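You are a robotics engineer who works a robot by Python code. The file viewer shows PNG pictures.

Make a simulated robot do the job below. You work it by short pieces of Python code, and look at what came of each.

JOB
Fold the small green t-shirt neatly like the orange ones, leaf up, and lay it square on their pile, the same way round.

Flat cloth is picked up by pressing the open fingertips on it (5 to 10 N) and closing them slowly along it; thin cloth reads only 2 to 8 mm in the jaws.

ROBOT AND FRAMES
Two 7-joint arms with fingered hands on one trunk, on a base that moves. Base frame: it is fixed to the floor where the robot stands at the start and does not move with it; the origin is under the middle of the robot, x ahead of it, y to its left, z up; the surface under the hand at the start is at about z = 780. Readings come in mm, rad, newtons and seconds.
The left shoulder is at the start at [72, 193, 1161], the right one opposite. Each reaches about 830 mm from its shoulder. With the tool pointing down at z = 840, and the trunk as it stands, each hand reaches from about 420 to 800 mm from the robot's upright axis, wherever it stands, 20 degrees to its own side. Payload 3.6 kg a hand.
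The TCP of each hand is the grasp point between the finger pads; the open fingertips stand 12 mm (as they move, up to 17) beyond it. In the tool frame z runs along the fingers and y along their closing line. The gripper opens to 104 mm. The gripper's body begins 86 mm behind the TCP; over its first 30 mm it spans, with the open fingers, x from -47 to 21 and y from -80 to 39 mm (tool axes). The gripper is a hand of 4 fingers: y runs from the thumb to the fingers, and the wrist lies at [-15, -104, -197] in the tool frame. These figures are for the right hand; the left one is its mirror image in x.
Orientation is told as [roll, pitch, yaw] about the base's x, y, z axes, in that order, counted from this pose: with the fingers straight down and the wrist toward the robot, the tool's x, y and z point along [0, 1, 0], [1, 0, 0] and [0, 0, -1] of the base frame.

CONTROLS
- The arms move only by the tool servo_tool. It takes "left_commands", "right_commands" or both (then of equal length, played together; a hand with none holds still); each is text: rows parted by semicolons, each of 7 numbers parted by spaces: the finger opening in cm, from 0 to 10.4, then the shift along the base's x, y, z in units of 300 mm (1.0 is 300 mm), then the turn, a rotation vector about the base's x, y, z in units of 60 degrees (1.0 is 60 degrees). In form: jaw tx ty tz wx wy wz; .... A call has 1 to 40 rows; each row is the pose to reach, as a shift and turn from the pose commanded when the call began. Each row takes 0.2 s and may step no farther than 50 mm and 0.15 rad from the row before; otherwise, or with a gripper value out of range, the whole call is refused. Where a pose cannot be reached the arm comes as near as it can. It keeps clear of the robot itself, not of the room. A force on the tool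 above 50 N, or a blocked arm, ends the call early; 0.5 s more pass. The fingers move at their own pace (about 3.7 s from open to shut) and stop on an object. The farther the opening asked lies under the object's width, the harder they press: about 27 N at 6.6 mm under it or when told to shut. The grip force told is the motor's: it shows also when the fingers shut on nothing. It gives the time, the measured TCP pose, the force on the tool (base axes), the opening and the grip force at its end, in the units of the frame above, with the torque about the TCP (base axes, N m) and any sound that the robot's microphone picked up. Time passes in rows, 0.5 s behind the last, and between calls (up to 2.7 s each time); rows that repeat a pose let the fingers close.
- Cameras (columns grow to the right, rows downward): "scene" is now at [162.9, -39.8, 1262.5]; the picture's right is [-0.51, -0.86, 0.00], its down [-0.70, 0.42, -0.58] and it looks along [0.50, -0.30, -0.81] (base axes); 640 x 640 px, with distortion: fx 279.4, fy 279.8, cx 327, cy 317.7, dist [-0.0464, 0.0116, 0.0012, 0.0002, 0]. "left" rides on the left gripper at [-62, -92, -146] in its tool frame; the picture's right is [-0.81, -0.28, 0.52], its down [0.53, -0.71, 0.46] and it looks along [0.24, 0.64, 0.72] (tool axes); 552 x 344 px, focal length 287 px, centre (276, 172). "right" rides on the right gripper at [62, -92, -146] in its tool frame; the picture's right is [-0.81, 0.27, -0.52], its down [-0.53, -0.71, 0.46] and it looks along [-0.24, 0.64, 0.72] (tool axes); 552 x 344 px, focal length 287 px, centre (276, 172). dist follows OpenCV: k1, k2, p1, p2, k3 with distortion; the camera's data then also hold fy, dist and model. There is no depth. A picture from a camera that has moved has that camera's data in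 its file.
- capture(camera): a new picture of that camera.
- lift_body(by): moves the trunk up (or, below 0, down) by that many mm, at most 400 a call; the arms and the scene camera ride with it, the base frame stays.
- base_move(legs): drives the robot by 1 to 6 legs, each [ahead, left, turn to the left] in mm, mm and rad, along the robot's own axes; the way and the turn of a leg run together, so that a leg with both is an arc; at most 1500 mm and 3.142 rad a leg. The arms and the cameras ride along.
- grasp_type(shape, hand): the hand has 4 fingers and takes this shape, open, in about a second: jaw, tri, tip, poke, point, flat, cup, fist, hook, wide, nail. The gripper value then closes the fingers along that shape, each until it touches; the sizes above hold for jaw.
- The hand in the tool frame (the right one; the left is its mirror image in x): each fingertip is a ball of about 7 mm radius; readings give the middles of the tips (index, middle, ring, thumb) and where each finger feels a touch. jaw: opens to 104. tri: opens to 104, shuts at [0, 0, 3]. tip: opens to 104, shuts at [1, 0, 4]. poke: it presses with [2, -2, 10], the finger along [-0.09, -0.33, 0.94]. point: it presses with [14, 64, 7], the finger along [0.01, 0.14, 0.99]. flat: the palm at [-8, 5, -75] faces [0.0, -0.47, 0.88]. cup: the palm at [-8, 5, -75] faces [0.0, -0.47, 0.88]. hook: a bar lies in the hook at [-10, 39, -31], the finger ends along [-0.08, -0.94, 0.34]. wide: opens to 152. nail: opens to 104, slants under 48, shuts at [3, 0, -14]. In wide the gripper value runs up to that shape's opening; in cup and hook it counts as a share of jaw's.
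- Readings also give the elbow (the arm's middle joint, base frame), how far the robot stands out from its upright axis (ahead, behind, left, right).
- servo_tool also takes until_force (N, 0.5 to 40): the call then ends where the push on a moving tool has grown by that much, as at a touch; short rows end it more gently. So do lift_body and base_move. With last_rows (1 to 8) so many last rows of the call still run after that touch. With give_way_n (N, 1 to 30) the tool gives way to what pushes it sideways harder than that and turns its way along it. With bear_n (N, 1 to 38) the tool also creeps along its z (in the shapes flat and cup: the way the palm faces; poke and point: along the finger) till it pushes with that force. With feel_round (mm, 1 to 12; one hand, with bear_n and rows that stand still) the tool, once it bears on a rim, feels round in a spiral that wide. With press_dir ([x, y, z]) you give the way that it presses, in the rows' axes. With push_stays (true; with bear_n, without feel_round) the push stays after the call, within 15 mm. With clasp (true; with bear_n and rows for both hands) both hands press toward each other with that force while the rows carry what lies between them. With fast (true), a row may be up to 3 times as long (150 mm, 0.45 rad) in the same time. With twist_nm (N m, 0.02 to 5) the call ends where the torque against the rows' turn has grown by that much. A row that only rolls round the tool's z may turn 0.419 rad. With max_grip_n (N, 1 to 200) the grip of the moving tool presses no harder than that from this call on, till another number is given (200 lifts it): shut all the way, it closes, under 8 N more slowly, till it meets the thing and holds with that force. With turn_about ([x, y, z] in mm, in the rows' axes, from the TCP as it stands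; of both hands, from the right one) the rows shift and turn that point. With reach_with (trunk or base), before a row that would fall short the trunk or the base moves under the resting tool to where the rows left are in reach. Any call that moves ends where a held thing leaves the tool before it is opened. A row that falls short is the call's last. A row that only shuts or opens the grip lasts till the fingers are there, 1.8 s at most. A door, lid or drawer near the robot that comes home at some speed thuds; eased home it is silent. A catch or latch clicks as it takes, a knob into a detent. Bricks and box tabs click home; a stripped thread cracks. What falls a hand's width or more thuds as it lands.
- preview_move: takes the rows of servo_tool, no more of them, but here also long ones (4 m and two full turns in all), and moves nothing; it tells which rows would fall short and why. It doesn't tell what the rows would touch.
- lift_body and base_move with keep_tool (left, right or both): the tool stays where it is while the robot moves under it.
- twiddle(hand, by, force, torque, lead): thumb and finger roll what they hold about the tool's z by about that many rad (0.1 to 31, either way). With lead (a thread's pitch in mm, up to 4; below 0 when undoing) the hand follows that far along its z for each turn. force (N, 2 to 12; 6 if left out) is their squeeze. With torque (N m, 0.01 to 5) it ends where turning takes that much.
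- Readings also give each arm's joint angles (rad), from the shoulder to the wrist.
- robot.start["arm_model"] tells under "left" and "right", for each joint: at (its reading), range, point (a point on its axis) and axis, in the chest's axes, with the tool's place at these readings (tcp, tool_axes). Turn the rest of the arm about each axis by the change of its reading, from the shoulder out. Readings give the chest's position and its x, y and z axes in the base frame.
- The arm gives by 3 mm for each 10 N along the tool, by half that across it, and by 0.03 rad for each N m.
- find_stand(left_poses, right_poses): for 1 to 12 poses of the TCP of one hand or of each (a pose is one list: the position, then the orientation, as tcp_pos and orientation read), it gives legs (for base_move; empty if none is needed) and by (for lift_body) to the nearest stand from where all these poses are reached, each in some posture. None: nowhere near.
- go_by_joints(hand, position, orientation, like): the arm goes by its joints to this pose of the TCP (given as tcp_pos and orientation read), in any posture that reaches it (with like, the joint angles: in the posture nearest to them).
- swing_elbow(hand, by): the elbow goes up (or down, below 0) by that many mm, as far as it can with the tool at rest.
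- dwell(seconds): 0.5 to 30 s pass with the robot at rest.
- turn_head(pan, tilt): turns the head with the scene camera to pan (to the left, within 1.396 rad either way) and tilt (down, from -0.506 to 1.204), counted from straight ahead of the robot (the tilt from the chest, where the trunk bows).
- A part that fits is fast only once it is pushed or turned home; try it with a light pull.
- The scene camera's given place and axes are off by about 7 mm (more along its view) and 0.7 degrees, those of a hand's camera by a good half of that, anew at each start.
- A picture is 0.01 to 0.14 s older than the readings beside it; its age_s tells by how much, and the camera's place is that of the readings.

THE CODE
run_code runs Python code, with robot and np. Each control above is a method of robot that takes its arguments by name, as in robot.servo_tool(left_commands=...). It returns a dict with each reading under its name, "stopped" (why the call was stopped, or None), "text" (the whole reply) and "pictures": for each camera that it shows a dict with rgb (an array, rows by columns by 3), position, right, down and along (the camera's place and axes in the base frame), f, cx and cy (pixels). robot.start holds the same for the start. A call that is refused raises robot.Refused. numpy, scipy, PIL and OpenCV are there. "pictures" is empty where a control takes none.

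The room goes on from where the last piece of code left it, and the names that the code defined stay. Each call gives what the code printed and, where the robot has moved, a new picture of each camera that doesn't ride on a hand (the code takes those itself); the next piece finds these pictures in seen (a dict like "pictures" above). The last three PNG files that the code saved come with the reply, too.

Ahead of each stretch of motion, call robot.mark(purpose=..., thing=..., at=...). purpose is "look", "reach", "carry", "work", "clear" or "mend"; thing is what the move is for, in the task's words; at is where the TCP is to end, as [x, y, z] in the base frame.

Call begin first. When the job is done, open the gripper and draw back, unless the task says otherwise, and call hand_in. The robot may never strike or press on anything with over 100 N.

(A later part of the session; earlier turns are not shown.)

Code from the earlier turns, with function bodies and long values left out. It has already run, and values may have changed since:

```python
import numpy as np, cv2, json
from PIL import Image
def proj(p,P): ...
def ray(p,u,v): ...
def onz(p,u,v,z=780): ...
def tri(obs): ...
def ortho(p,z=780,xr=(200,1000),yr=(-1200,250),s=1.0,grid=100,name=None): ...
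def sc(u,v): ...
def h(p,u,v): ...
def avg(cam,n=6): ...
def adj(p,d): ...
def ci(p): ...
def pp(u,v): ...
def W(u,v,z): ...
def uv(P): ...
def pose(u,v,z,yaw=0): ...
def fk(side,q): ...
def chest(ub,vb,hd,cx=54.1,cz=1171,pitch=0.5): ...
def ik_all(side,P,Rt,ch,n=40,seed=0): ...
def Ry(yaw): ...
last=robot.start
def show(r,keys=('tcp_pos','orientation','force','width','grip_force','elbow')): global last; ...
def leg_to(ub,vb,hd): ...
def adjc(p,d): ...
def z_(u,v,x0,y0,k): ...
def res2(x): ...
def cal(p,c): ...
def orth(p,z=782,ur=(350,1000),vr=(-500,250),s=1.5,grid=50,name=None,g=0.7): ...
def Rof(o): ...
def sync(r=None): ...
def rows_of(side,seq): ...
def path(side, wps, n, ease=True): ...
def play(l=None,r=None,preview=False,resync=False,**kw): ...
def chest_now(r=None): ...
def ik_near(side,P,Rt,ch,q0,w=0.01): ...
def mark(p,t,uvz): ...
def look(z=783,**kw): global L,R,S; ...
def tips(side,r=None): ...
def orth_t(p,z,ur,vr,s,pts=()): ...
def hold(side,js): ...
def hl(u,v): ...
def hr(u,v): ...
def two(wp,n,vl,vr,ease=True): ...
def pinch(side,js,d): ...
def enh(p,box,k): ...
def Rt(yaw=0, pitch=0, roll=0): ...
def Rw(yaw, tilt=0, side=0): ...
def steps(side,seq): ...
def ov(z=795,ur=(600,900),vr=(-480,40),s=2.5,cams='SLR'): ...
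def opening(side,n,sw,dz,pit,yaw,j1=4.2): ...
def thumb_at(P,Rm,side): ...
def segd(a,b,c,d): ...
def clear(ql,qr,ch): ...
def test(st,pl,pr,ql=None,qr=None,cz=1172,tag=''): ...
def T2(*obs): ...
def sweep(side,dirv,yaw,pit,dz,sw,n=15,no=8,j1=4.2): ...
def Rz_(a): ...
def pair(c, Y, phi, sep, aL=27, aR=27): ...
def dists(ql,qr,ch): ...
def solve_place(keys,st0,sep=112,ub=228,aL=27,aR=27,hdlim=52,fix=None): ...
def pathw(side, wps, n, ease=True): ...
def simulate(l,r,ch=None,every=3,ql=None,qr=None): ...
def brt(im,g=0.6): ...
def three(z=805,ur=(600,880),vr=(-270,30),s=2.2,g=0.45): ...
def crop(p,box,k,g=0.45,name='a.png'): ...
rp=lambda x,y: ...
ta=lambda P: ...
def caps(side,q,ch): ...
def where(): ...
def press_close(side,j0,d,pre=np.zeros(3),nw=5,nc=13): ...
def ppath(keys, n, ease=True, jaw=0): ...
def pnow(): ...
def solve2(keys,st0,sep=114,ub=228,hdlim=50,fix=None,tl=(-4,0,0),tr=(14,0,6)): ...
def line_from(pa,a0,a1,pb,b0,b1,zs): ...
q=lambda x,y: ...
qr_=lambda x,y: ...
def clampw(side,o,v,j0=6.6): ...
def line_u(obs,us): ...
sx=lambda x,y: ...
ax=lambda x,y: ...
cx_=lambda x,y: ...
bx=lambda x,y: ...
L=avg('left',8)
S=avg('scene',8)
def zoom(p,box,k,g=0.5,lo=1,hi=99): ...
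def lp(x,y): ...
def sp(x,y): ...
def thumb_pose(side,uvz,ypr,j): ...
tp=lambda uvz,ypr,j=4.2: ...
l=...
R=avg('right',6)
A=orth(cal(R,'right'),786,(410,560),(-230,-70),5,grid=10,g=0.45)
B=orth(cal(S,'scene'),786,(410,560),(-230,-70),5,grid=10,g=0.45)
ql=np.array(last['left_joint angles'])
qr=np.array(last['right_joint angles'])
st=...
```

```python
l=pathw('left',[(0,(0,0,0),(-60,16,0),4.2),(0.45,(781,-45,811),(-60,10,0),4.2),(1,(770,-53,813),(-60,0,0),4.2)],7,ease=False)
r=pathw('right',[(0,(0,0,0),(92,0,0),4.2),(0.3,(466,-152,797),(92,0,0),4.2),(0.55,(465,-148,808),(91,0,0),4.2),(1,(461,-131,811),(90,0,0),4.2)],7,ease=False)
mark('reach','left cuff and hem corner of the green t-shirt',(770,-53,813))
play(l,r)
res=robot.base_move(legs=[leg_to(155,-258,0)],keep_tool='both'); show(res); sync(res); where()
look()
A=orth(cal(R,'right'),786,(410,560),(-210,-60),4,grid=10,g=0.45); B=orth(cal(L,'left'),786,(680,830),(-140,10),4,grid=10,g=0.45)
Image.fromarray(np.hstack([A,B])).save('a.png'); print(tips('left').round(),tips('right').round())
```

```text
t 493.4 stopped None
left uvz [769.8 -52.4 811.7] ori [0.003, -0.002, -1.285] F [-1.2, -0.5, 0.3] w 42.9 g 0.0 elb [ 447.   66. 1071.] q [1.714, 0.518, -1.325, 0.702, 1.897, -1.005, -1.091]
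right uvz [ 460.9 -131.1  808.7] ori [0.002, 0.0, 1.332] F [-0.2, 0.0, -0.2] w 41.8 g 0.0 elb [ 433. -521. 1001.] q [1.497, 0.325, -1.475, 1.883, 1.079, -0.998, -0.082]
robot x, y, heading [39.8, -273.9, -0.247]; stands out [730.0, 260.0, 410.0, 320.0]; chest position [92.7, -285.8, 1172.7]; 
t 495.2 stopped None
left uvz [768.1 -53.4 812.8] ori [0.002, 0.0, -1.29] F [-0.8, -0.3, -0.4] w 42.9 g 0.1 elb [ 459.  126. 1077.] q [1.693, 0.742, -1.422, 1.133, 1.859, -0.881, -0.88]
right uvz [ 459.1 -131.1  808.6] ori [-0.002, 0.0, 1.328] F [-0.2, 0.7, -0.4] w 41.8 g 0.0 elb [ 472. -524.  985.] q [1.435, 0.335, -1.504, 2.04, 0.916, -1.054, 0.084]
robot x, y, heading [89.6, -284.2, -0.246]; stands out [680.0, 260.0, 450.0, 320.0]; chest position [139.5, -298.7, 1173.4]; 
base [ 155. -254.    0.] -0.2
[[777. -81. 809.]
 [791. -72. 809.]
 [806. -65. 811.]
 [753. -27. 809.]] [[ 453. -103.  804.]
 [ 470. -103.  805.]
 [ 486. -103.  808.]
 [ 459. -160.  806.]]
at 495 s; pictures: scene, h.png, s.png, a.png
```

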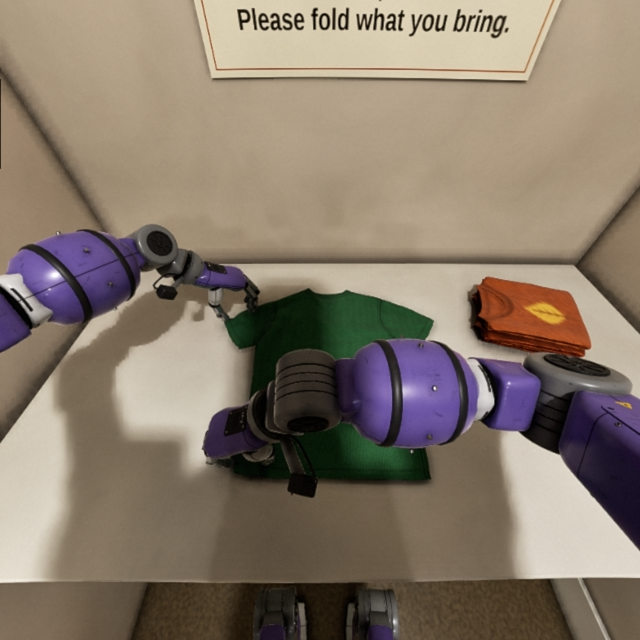

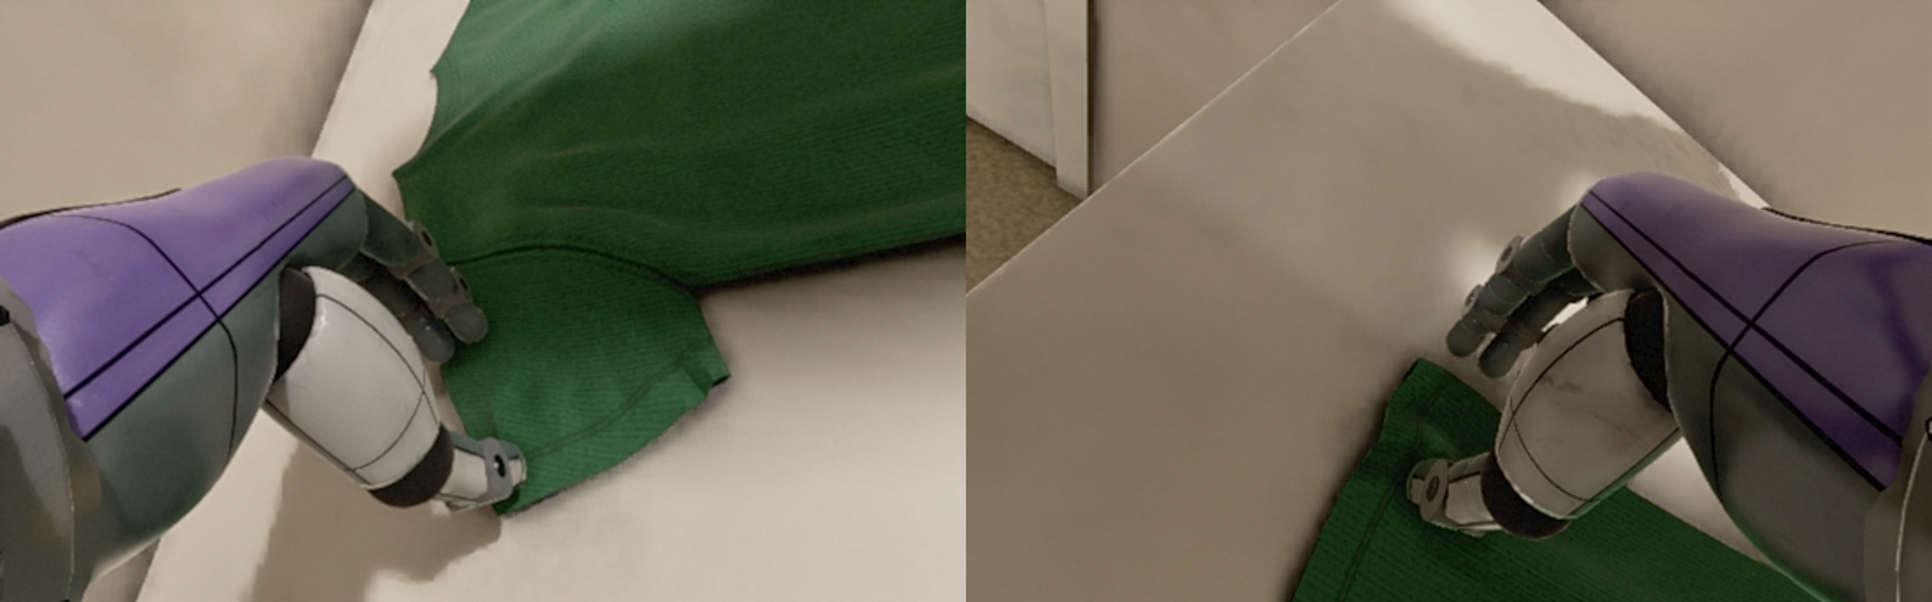

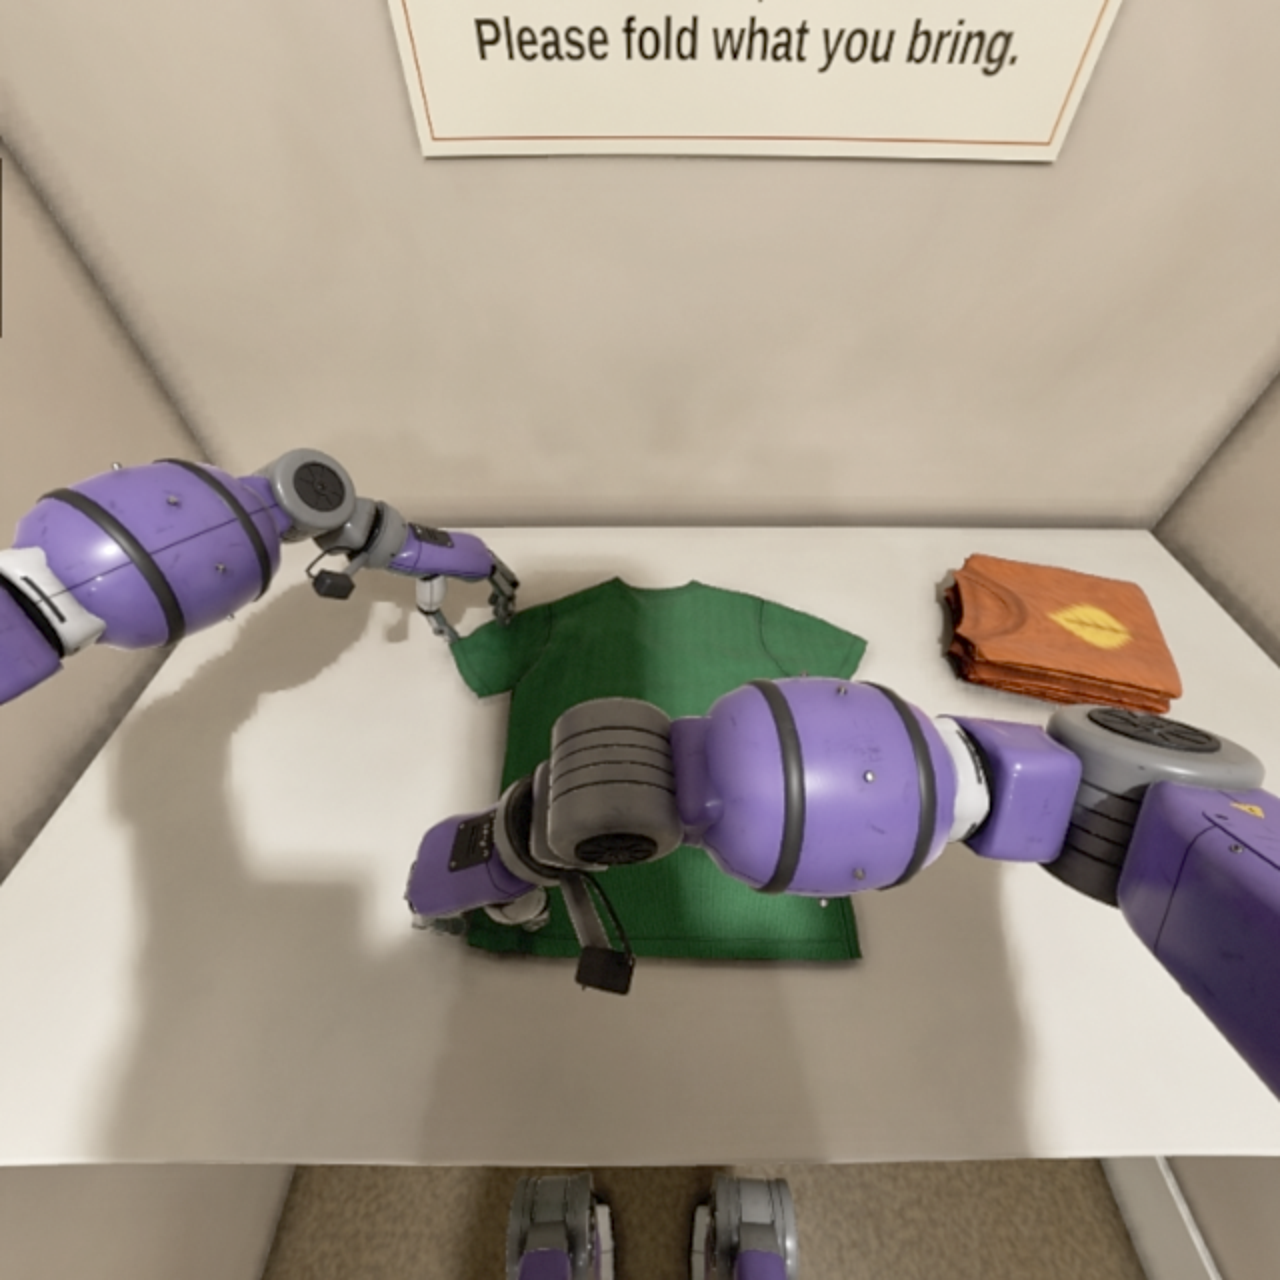

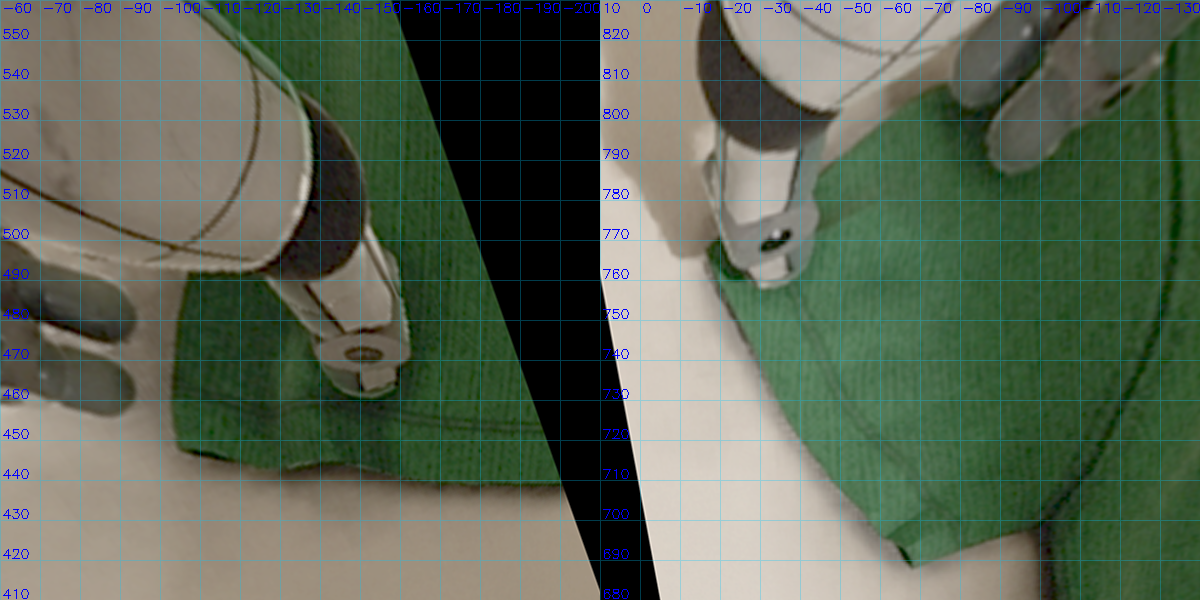

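```python
l=pathw('left',[(0,(0,0,0),(-60,0,0),4.2),(1,(770,-56,798),(-60,0,0),4.2)],3,ease=False)
r=pathw('right',[(0,(0,0,0),(90,0,0),4.2),(1,(463,-136,798),(90,0,0),4.2)],3,ease=False)
mark('reach','left cuff and hem corner of the green t-shirt',(770,-56,793))
play(l,r)
play(press_close('left',4.2,15,nw=3,nc=11),press_close('right',4.2,-16,nw=3,nc=11),bear_n=6,resync=True)
look(); print(tips('left').round(),tips('right').round())
```

```text
t 496.3 stopped None
left uvz [770.3 -55.9 797.7] ori [0.002, 0.0, -1.29] F [-1.0, -0.5, 0.7] w 42.9 g 0.0 elb [ 462.  118. 1068.] q [1.665, 0.716, -1.414, 1.093, 1.861, -0.867, -0.909]
right uvz [ 464.  -136.3  797.7] ori [-0.002, 0.0, 1.328] F [0.1, 0.1, -0.3] w 41.8 g 0.0 elb [ 468. -530.  983.] q [1.422, 0.353, -1.513, 2.021, 0.916, -1.026, 0.054]
robot x, y, heading [89.8, -284.2, -0.246]; stands out [680.0, 260.0, 440.0, 330.0]; chest position [140.1, -298.8, 1173.3]; 
t 500.0 stopped None
left uvz [778.3 -68.9 792.7] ori [0.003, -0.004, -1.288] F [-0.3, 0.8, 6.1] w 5.2 g 27.0 elb [ 469.  106. 1064.] q [1.66, 0.663, -1.405, 1.038, 1.852, -0.864, -0.915]
right uvz [ 463.4 -151.2  791.1] ori [-0.002, -0.005, 1.328] F [0.4, 0.5, 6.1] w 5.2 g 26.4 elb [ 461. -545.  982.] q [1.407, 0.405, -1.517, 2.044, 0.915, -1.0, 0.028]
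robot x, y, heading [89.8, -284.3, -0.246]; stands out [680.0, 260.0, 430.0, 340.0]; chest position [139.5, -298.8, 1173.4]; 
[[775. -81. 790.]
 [792. -70. 790.]
 [804. -60. 792.]
 [776. -66. 792.]] [[ 449. -146.  789.]
 [ 474. -141.  789.]
 [ 491. -146.  790.]
 [ 462. -151.  792.]]
at 500 s; pictures: scene, h.png, s.png
```

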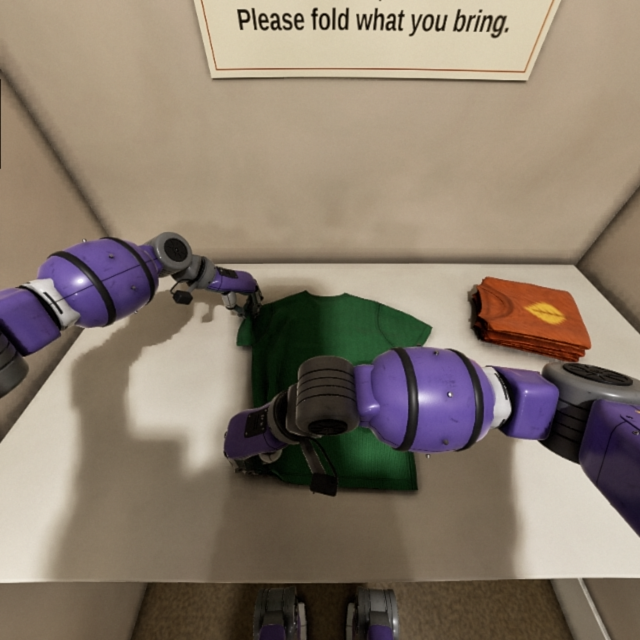

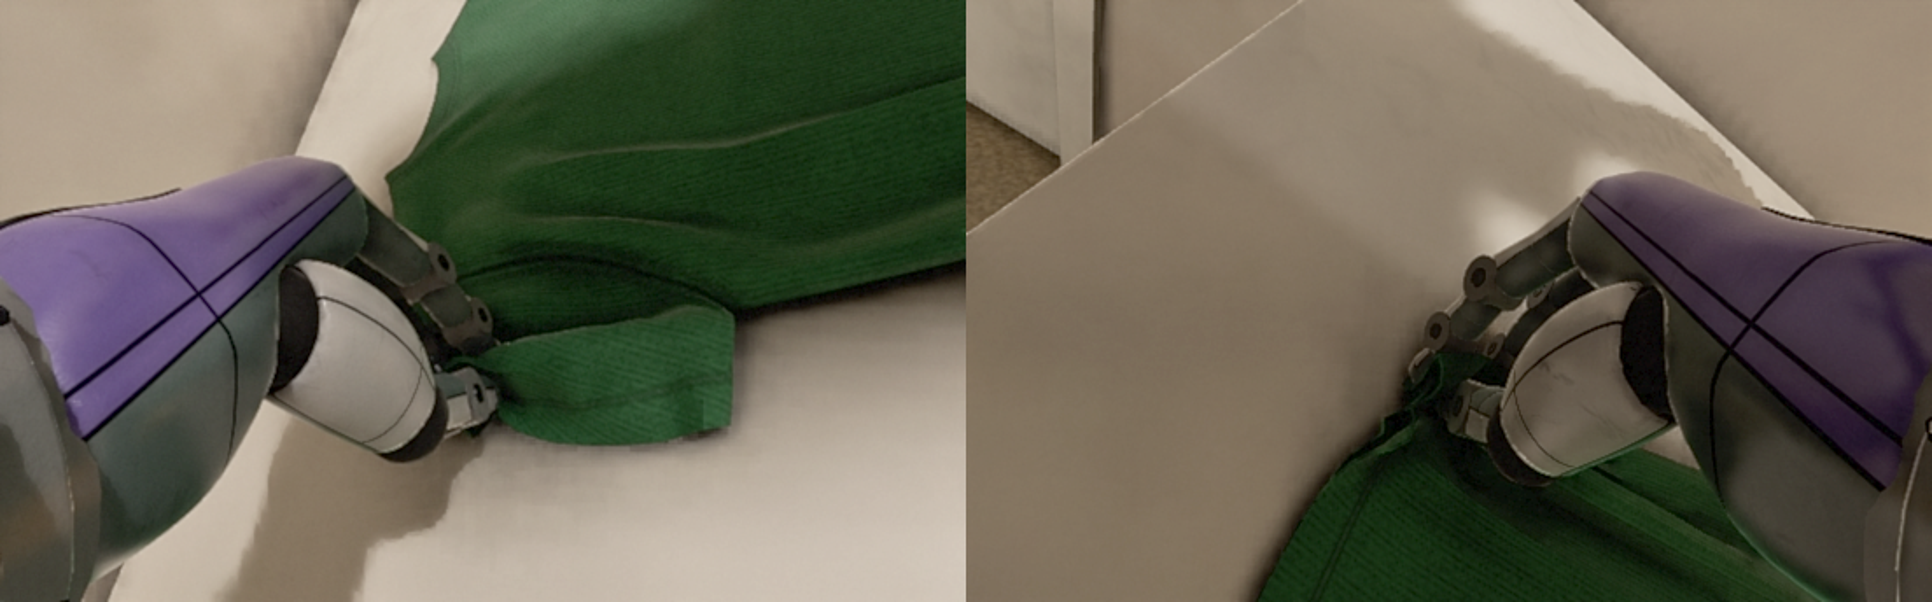

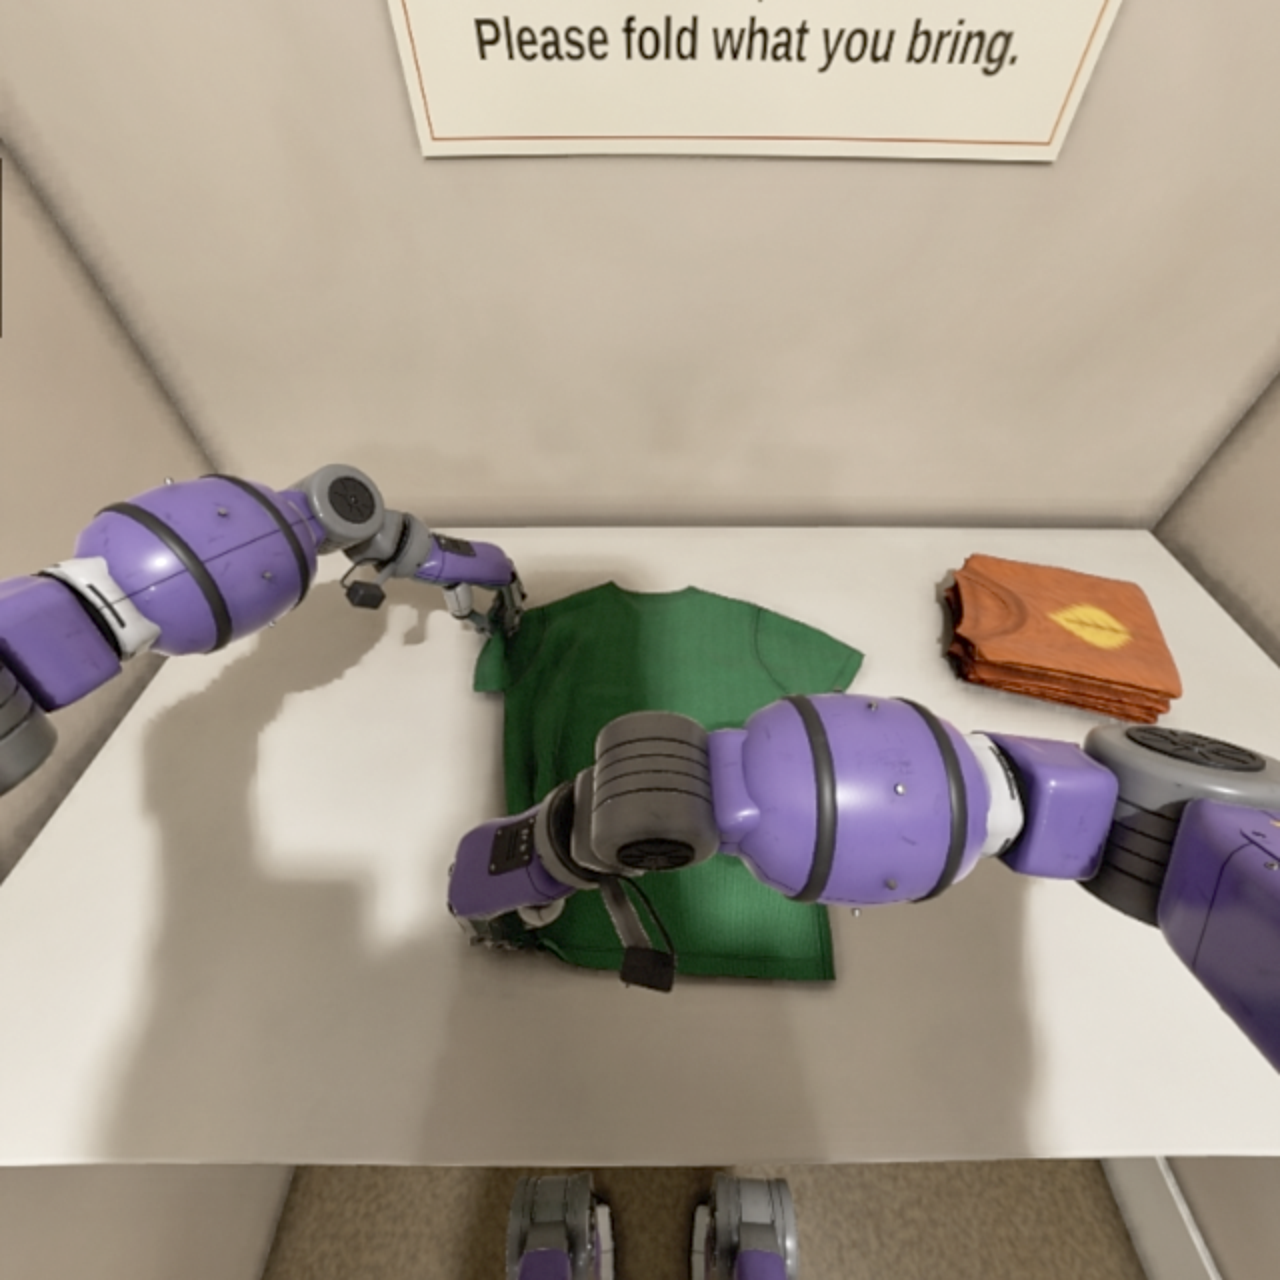

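```python
orth(cal(S,'scene'),785,(380,920),(-540,0),2.2,g=0.45,name='o.png')
Image.fromarray(zoom(R,(200,150,380,300),7)).save('c.png')
A=orth(cal(R,'right'),786,(400,600),(-260,-90),4,grid=20,g=0.45); B=orth(cal(L,'left'),786,(600,900),(-300,-20),8/3,grid=50,g=0.45)
Image.fromarray(np.hstack([A,B[:A.shape[0]]])).save('a.png')
```

```text
at 500 s; pictures: o.png, c.png, a.png
```

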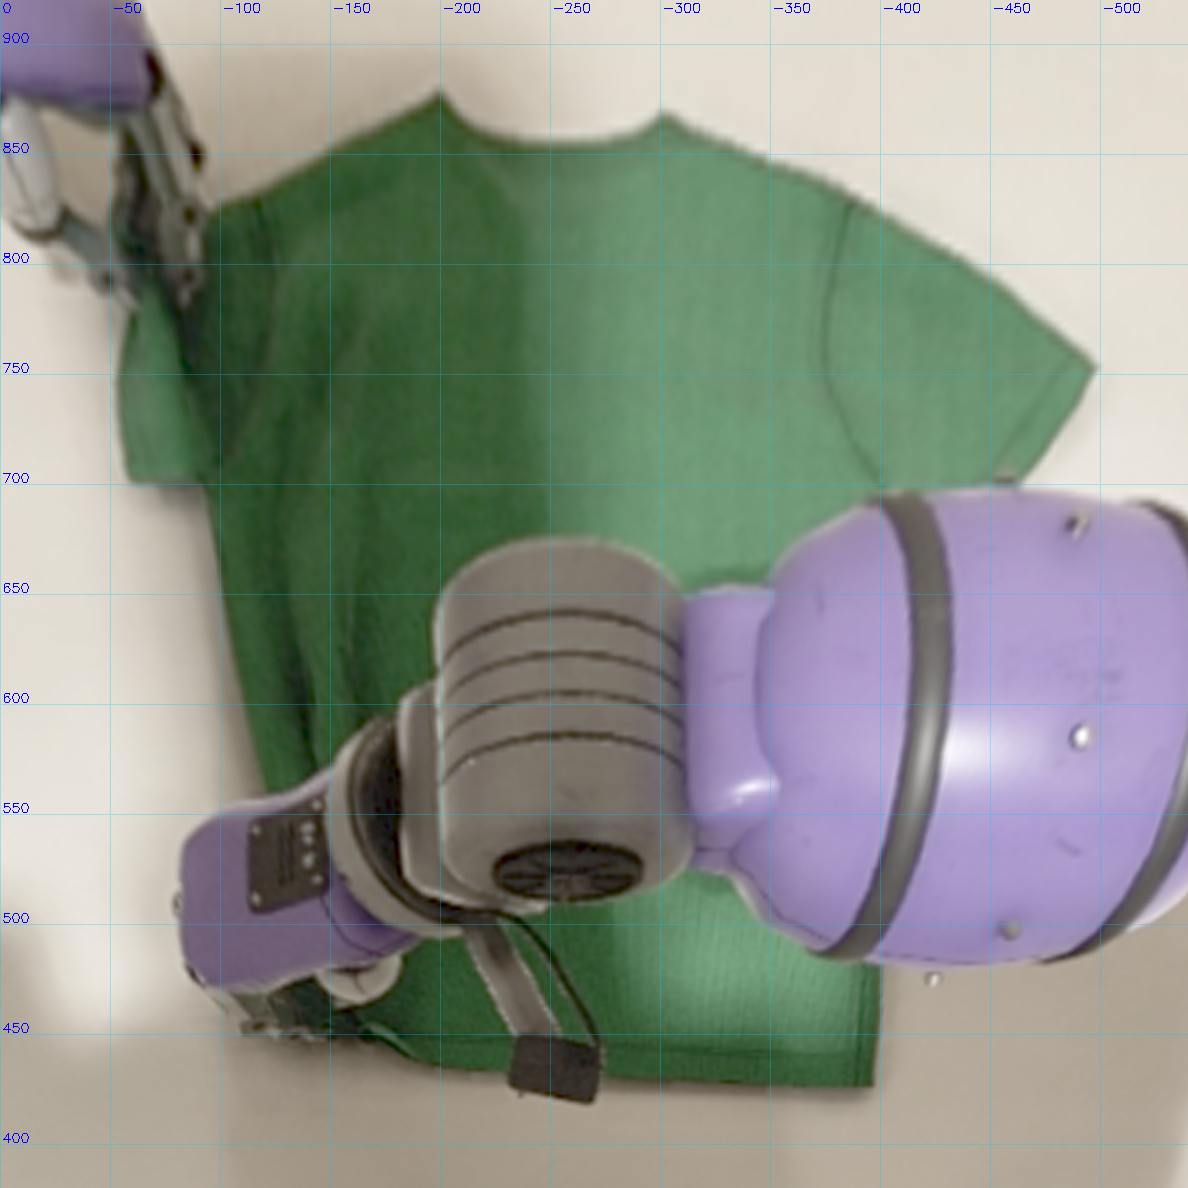

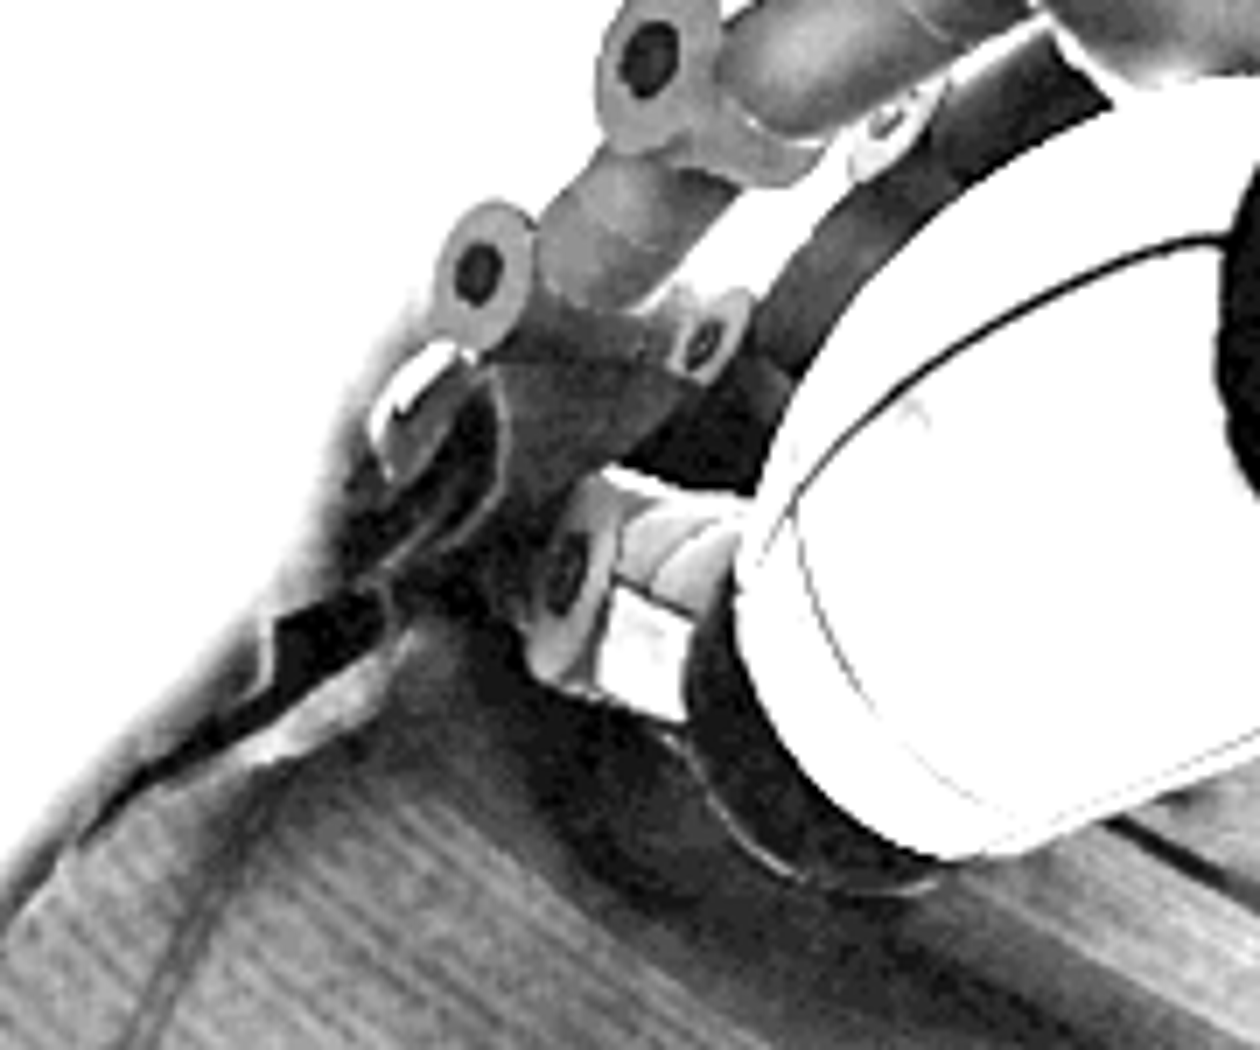

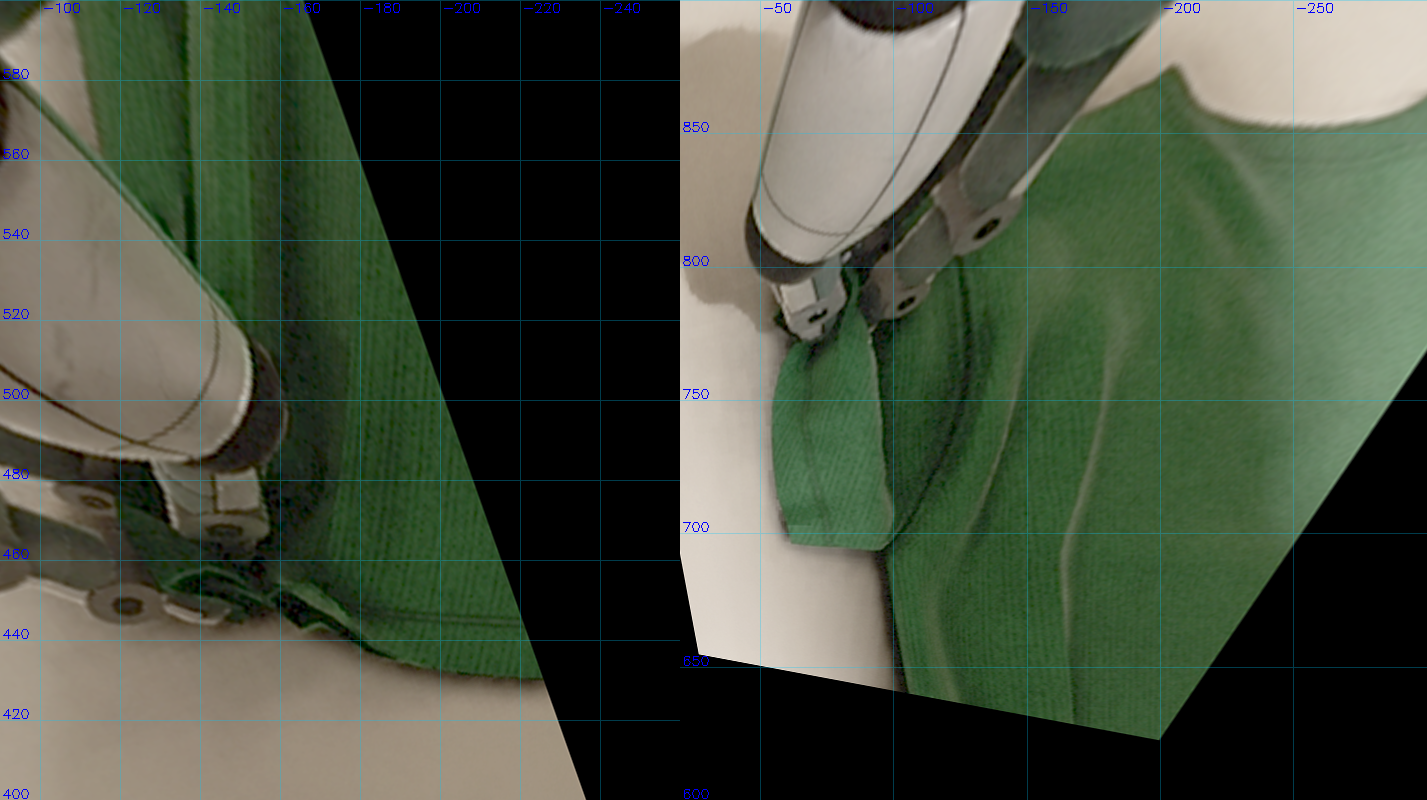

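```python
r=pathw('right',[(0,(0,0,0),(90,0,0),0.4),(0.1,(463,-149,793),(90,0,0),0.8),(0.55,(461,-122,794),(89,0,0),4.4),(0.7,(460,-116,805),(89,0,0),4.4),(1,(456,-100,812),(88,0,0),2.4)],18,ease=False)
mark('mend','hem corner of the green t-shirt',(456,-100,812))
play(None,r); look()
A=orth(cal(R,'right'),786,(400,550),(-190,-40),5,grid=10,g=0.45); B=orth(cal(S,'scene'),786,(400,550),(-190,-40),5,grid=10,g=0.45)
Image.fromarray(np.hstack([A,B])).save('a.png'); print(tips('right').round())
```

```text
t 504.4 stopped None
left uvz [778.1 -69.2 792.9] ori [0.002, -0.004, -1.29] F [-2.5, 0.4, 6.8] w 3.5 g 26.6 elb [ 470.  105. 1064.] q [1.66, 0.663, -1.405, 1.037, 1.854, -0.866, -0.916]
right uvz [ 455.9 -101.1  809.5] ori [0.004, 0.005, 1.293] F [-0.2, 0.4, -0.4] w 28.1 g 16.4 elb [ 473. -493.  977.] q [1.415, 0.232, -1.496, 1.979, 0.866, -1.096, 0.148]
robot x, y, heading [89.8, -284.2, -0.246]; stands out [680.0, 260.0, 430.0, 290.0]; chest position [139.5, -298.8, 1173.4]; 
[[ 451.  -81.  805.]
 [ 468.  -81.  806.]
 [ 484.  -81.  809.]
 [ 455. -120.  806.]]
at 507 s; pictures: scene, h.png, s.png, a.png
```

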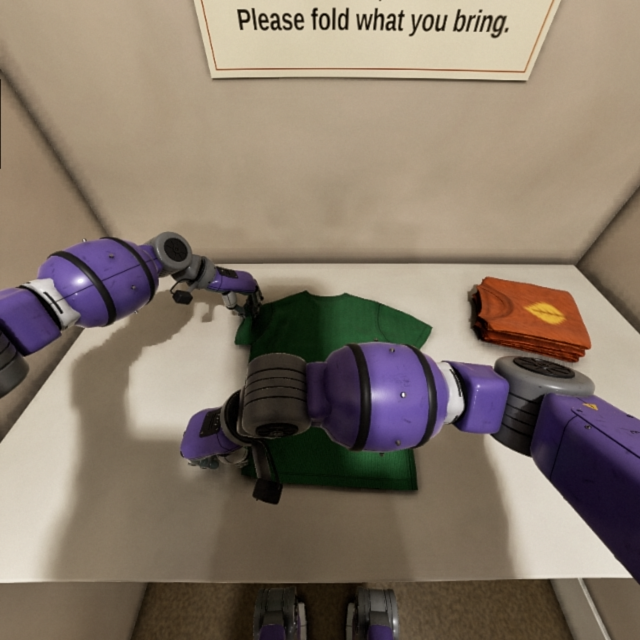

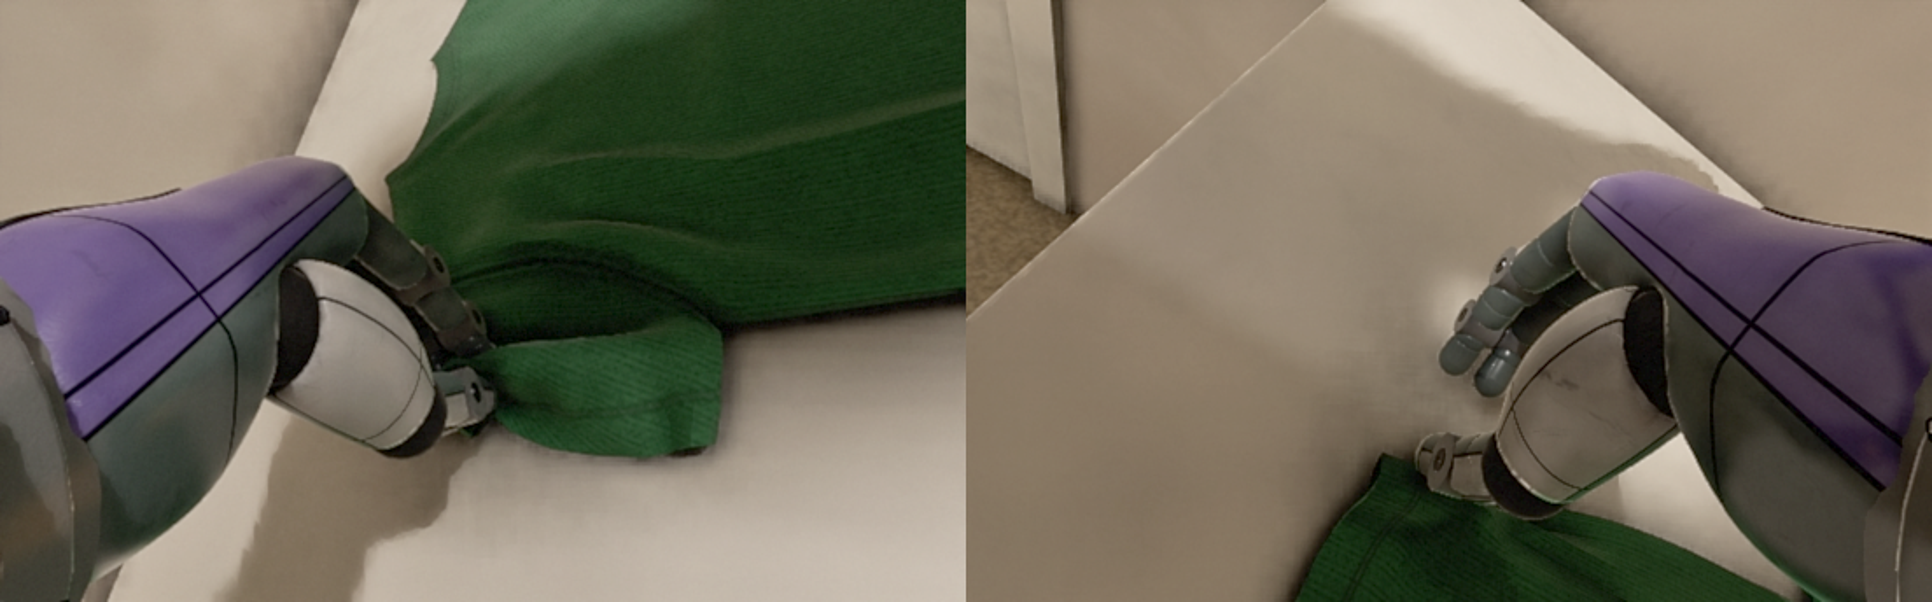

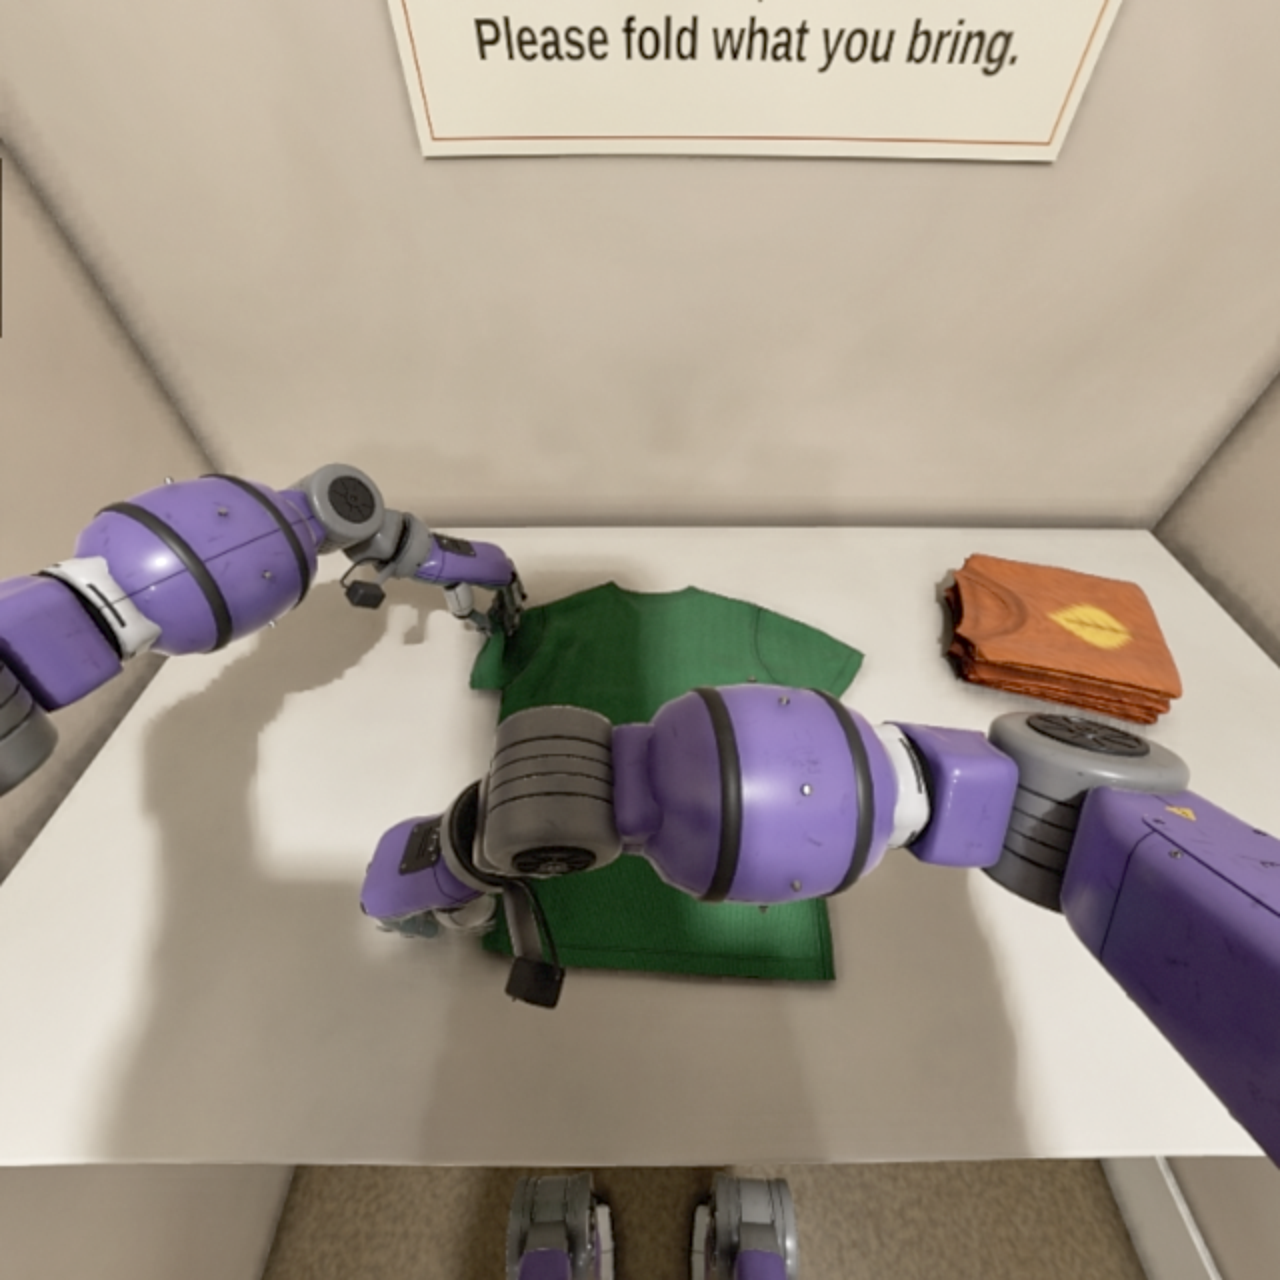

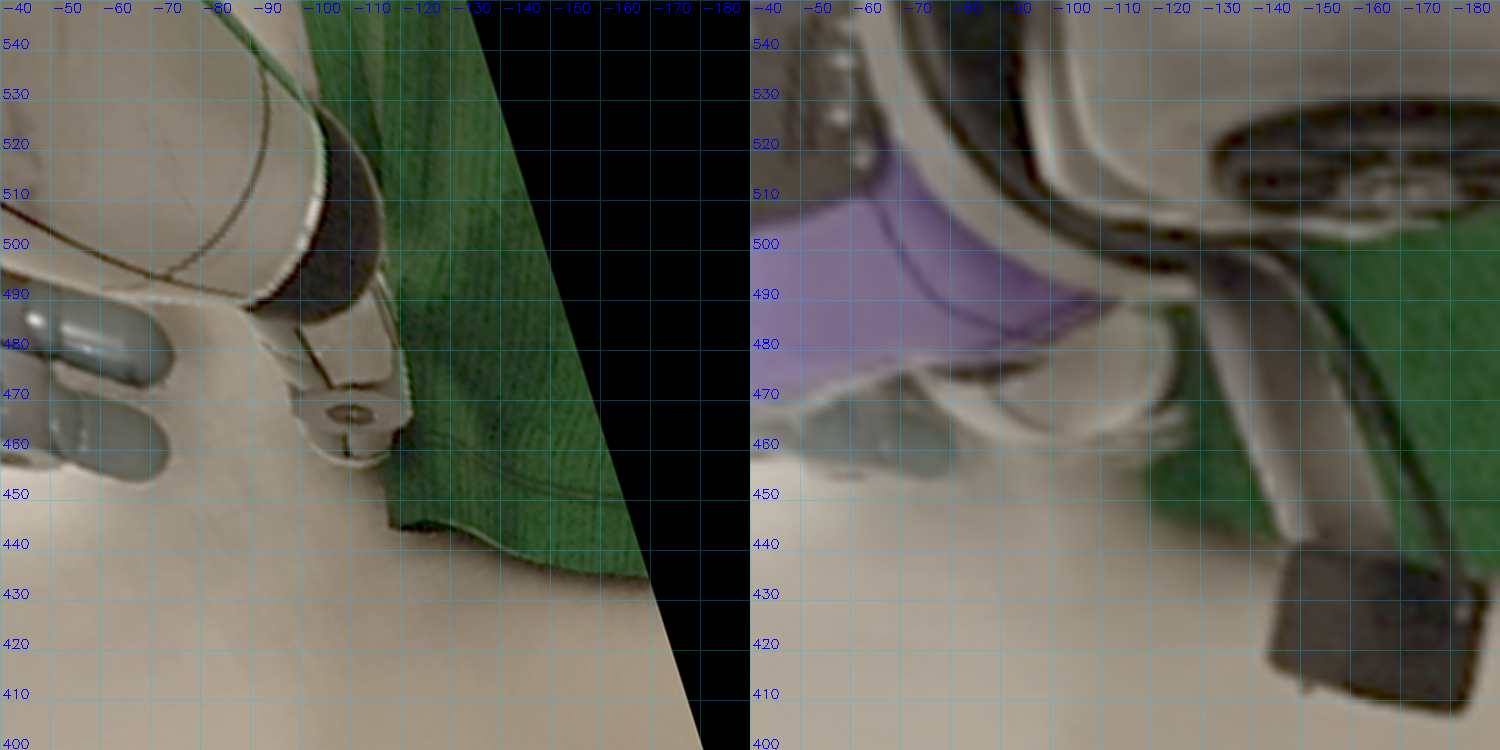

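```python
R=avg('right',8); S=avg('scene',8)
Image.fromarray(zoom(R,(180,230,420,344),7)).save('c.png')
Image.fromarray(zoom(S,(225,440,305,500),14)).save('d.png')
orth(cal(R,'right'),786,(400,800),(-220,-20),3,grid=20,g=0.45,name='a.png')
```

```text
at 507 s; pictures: c.png, d.png, a.png
```

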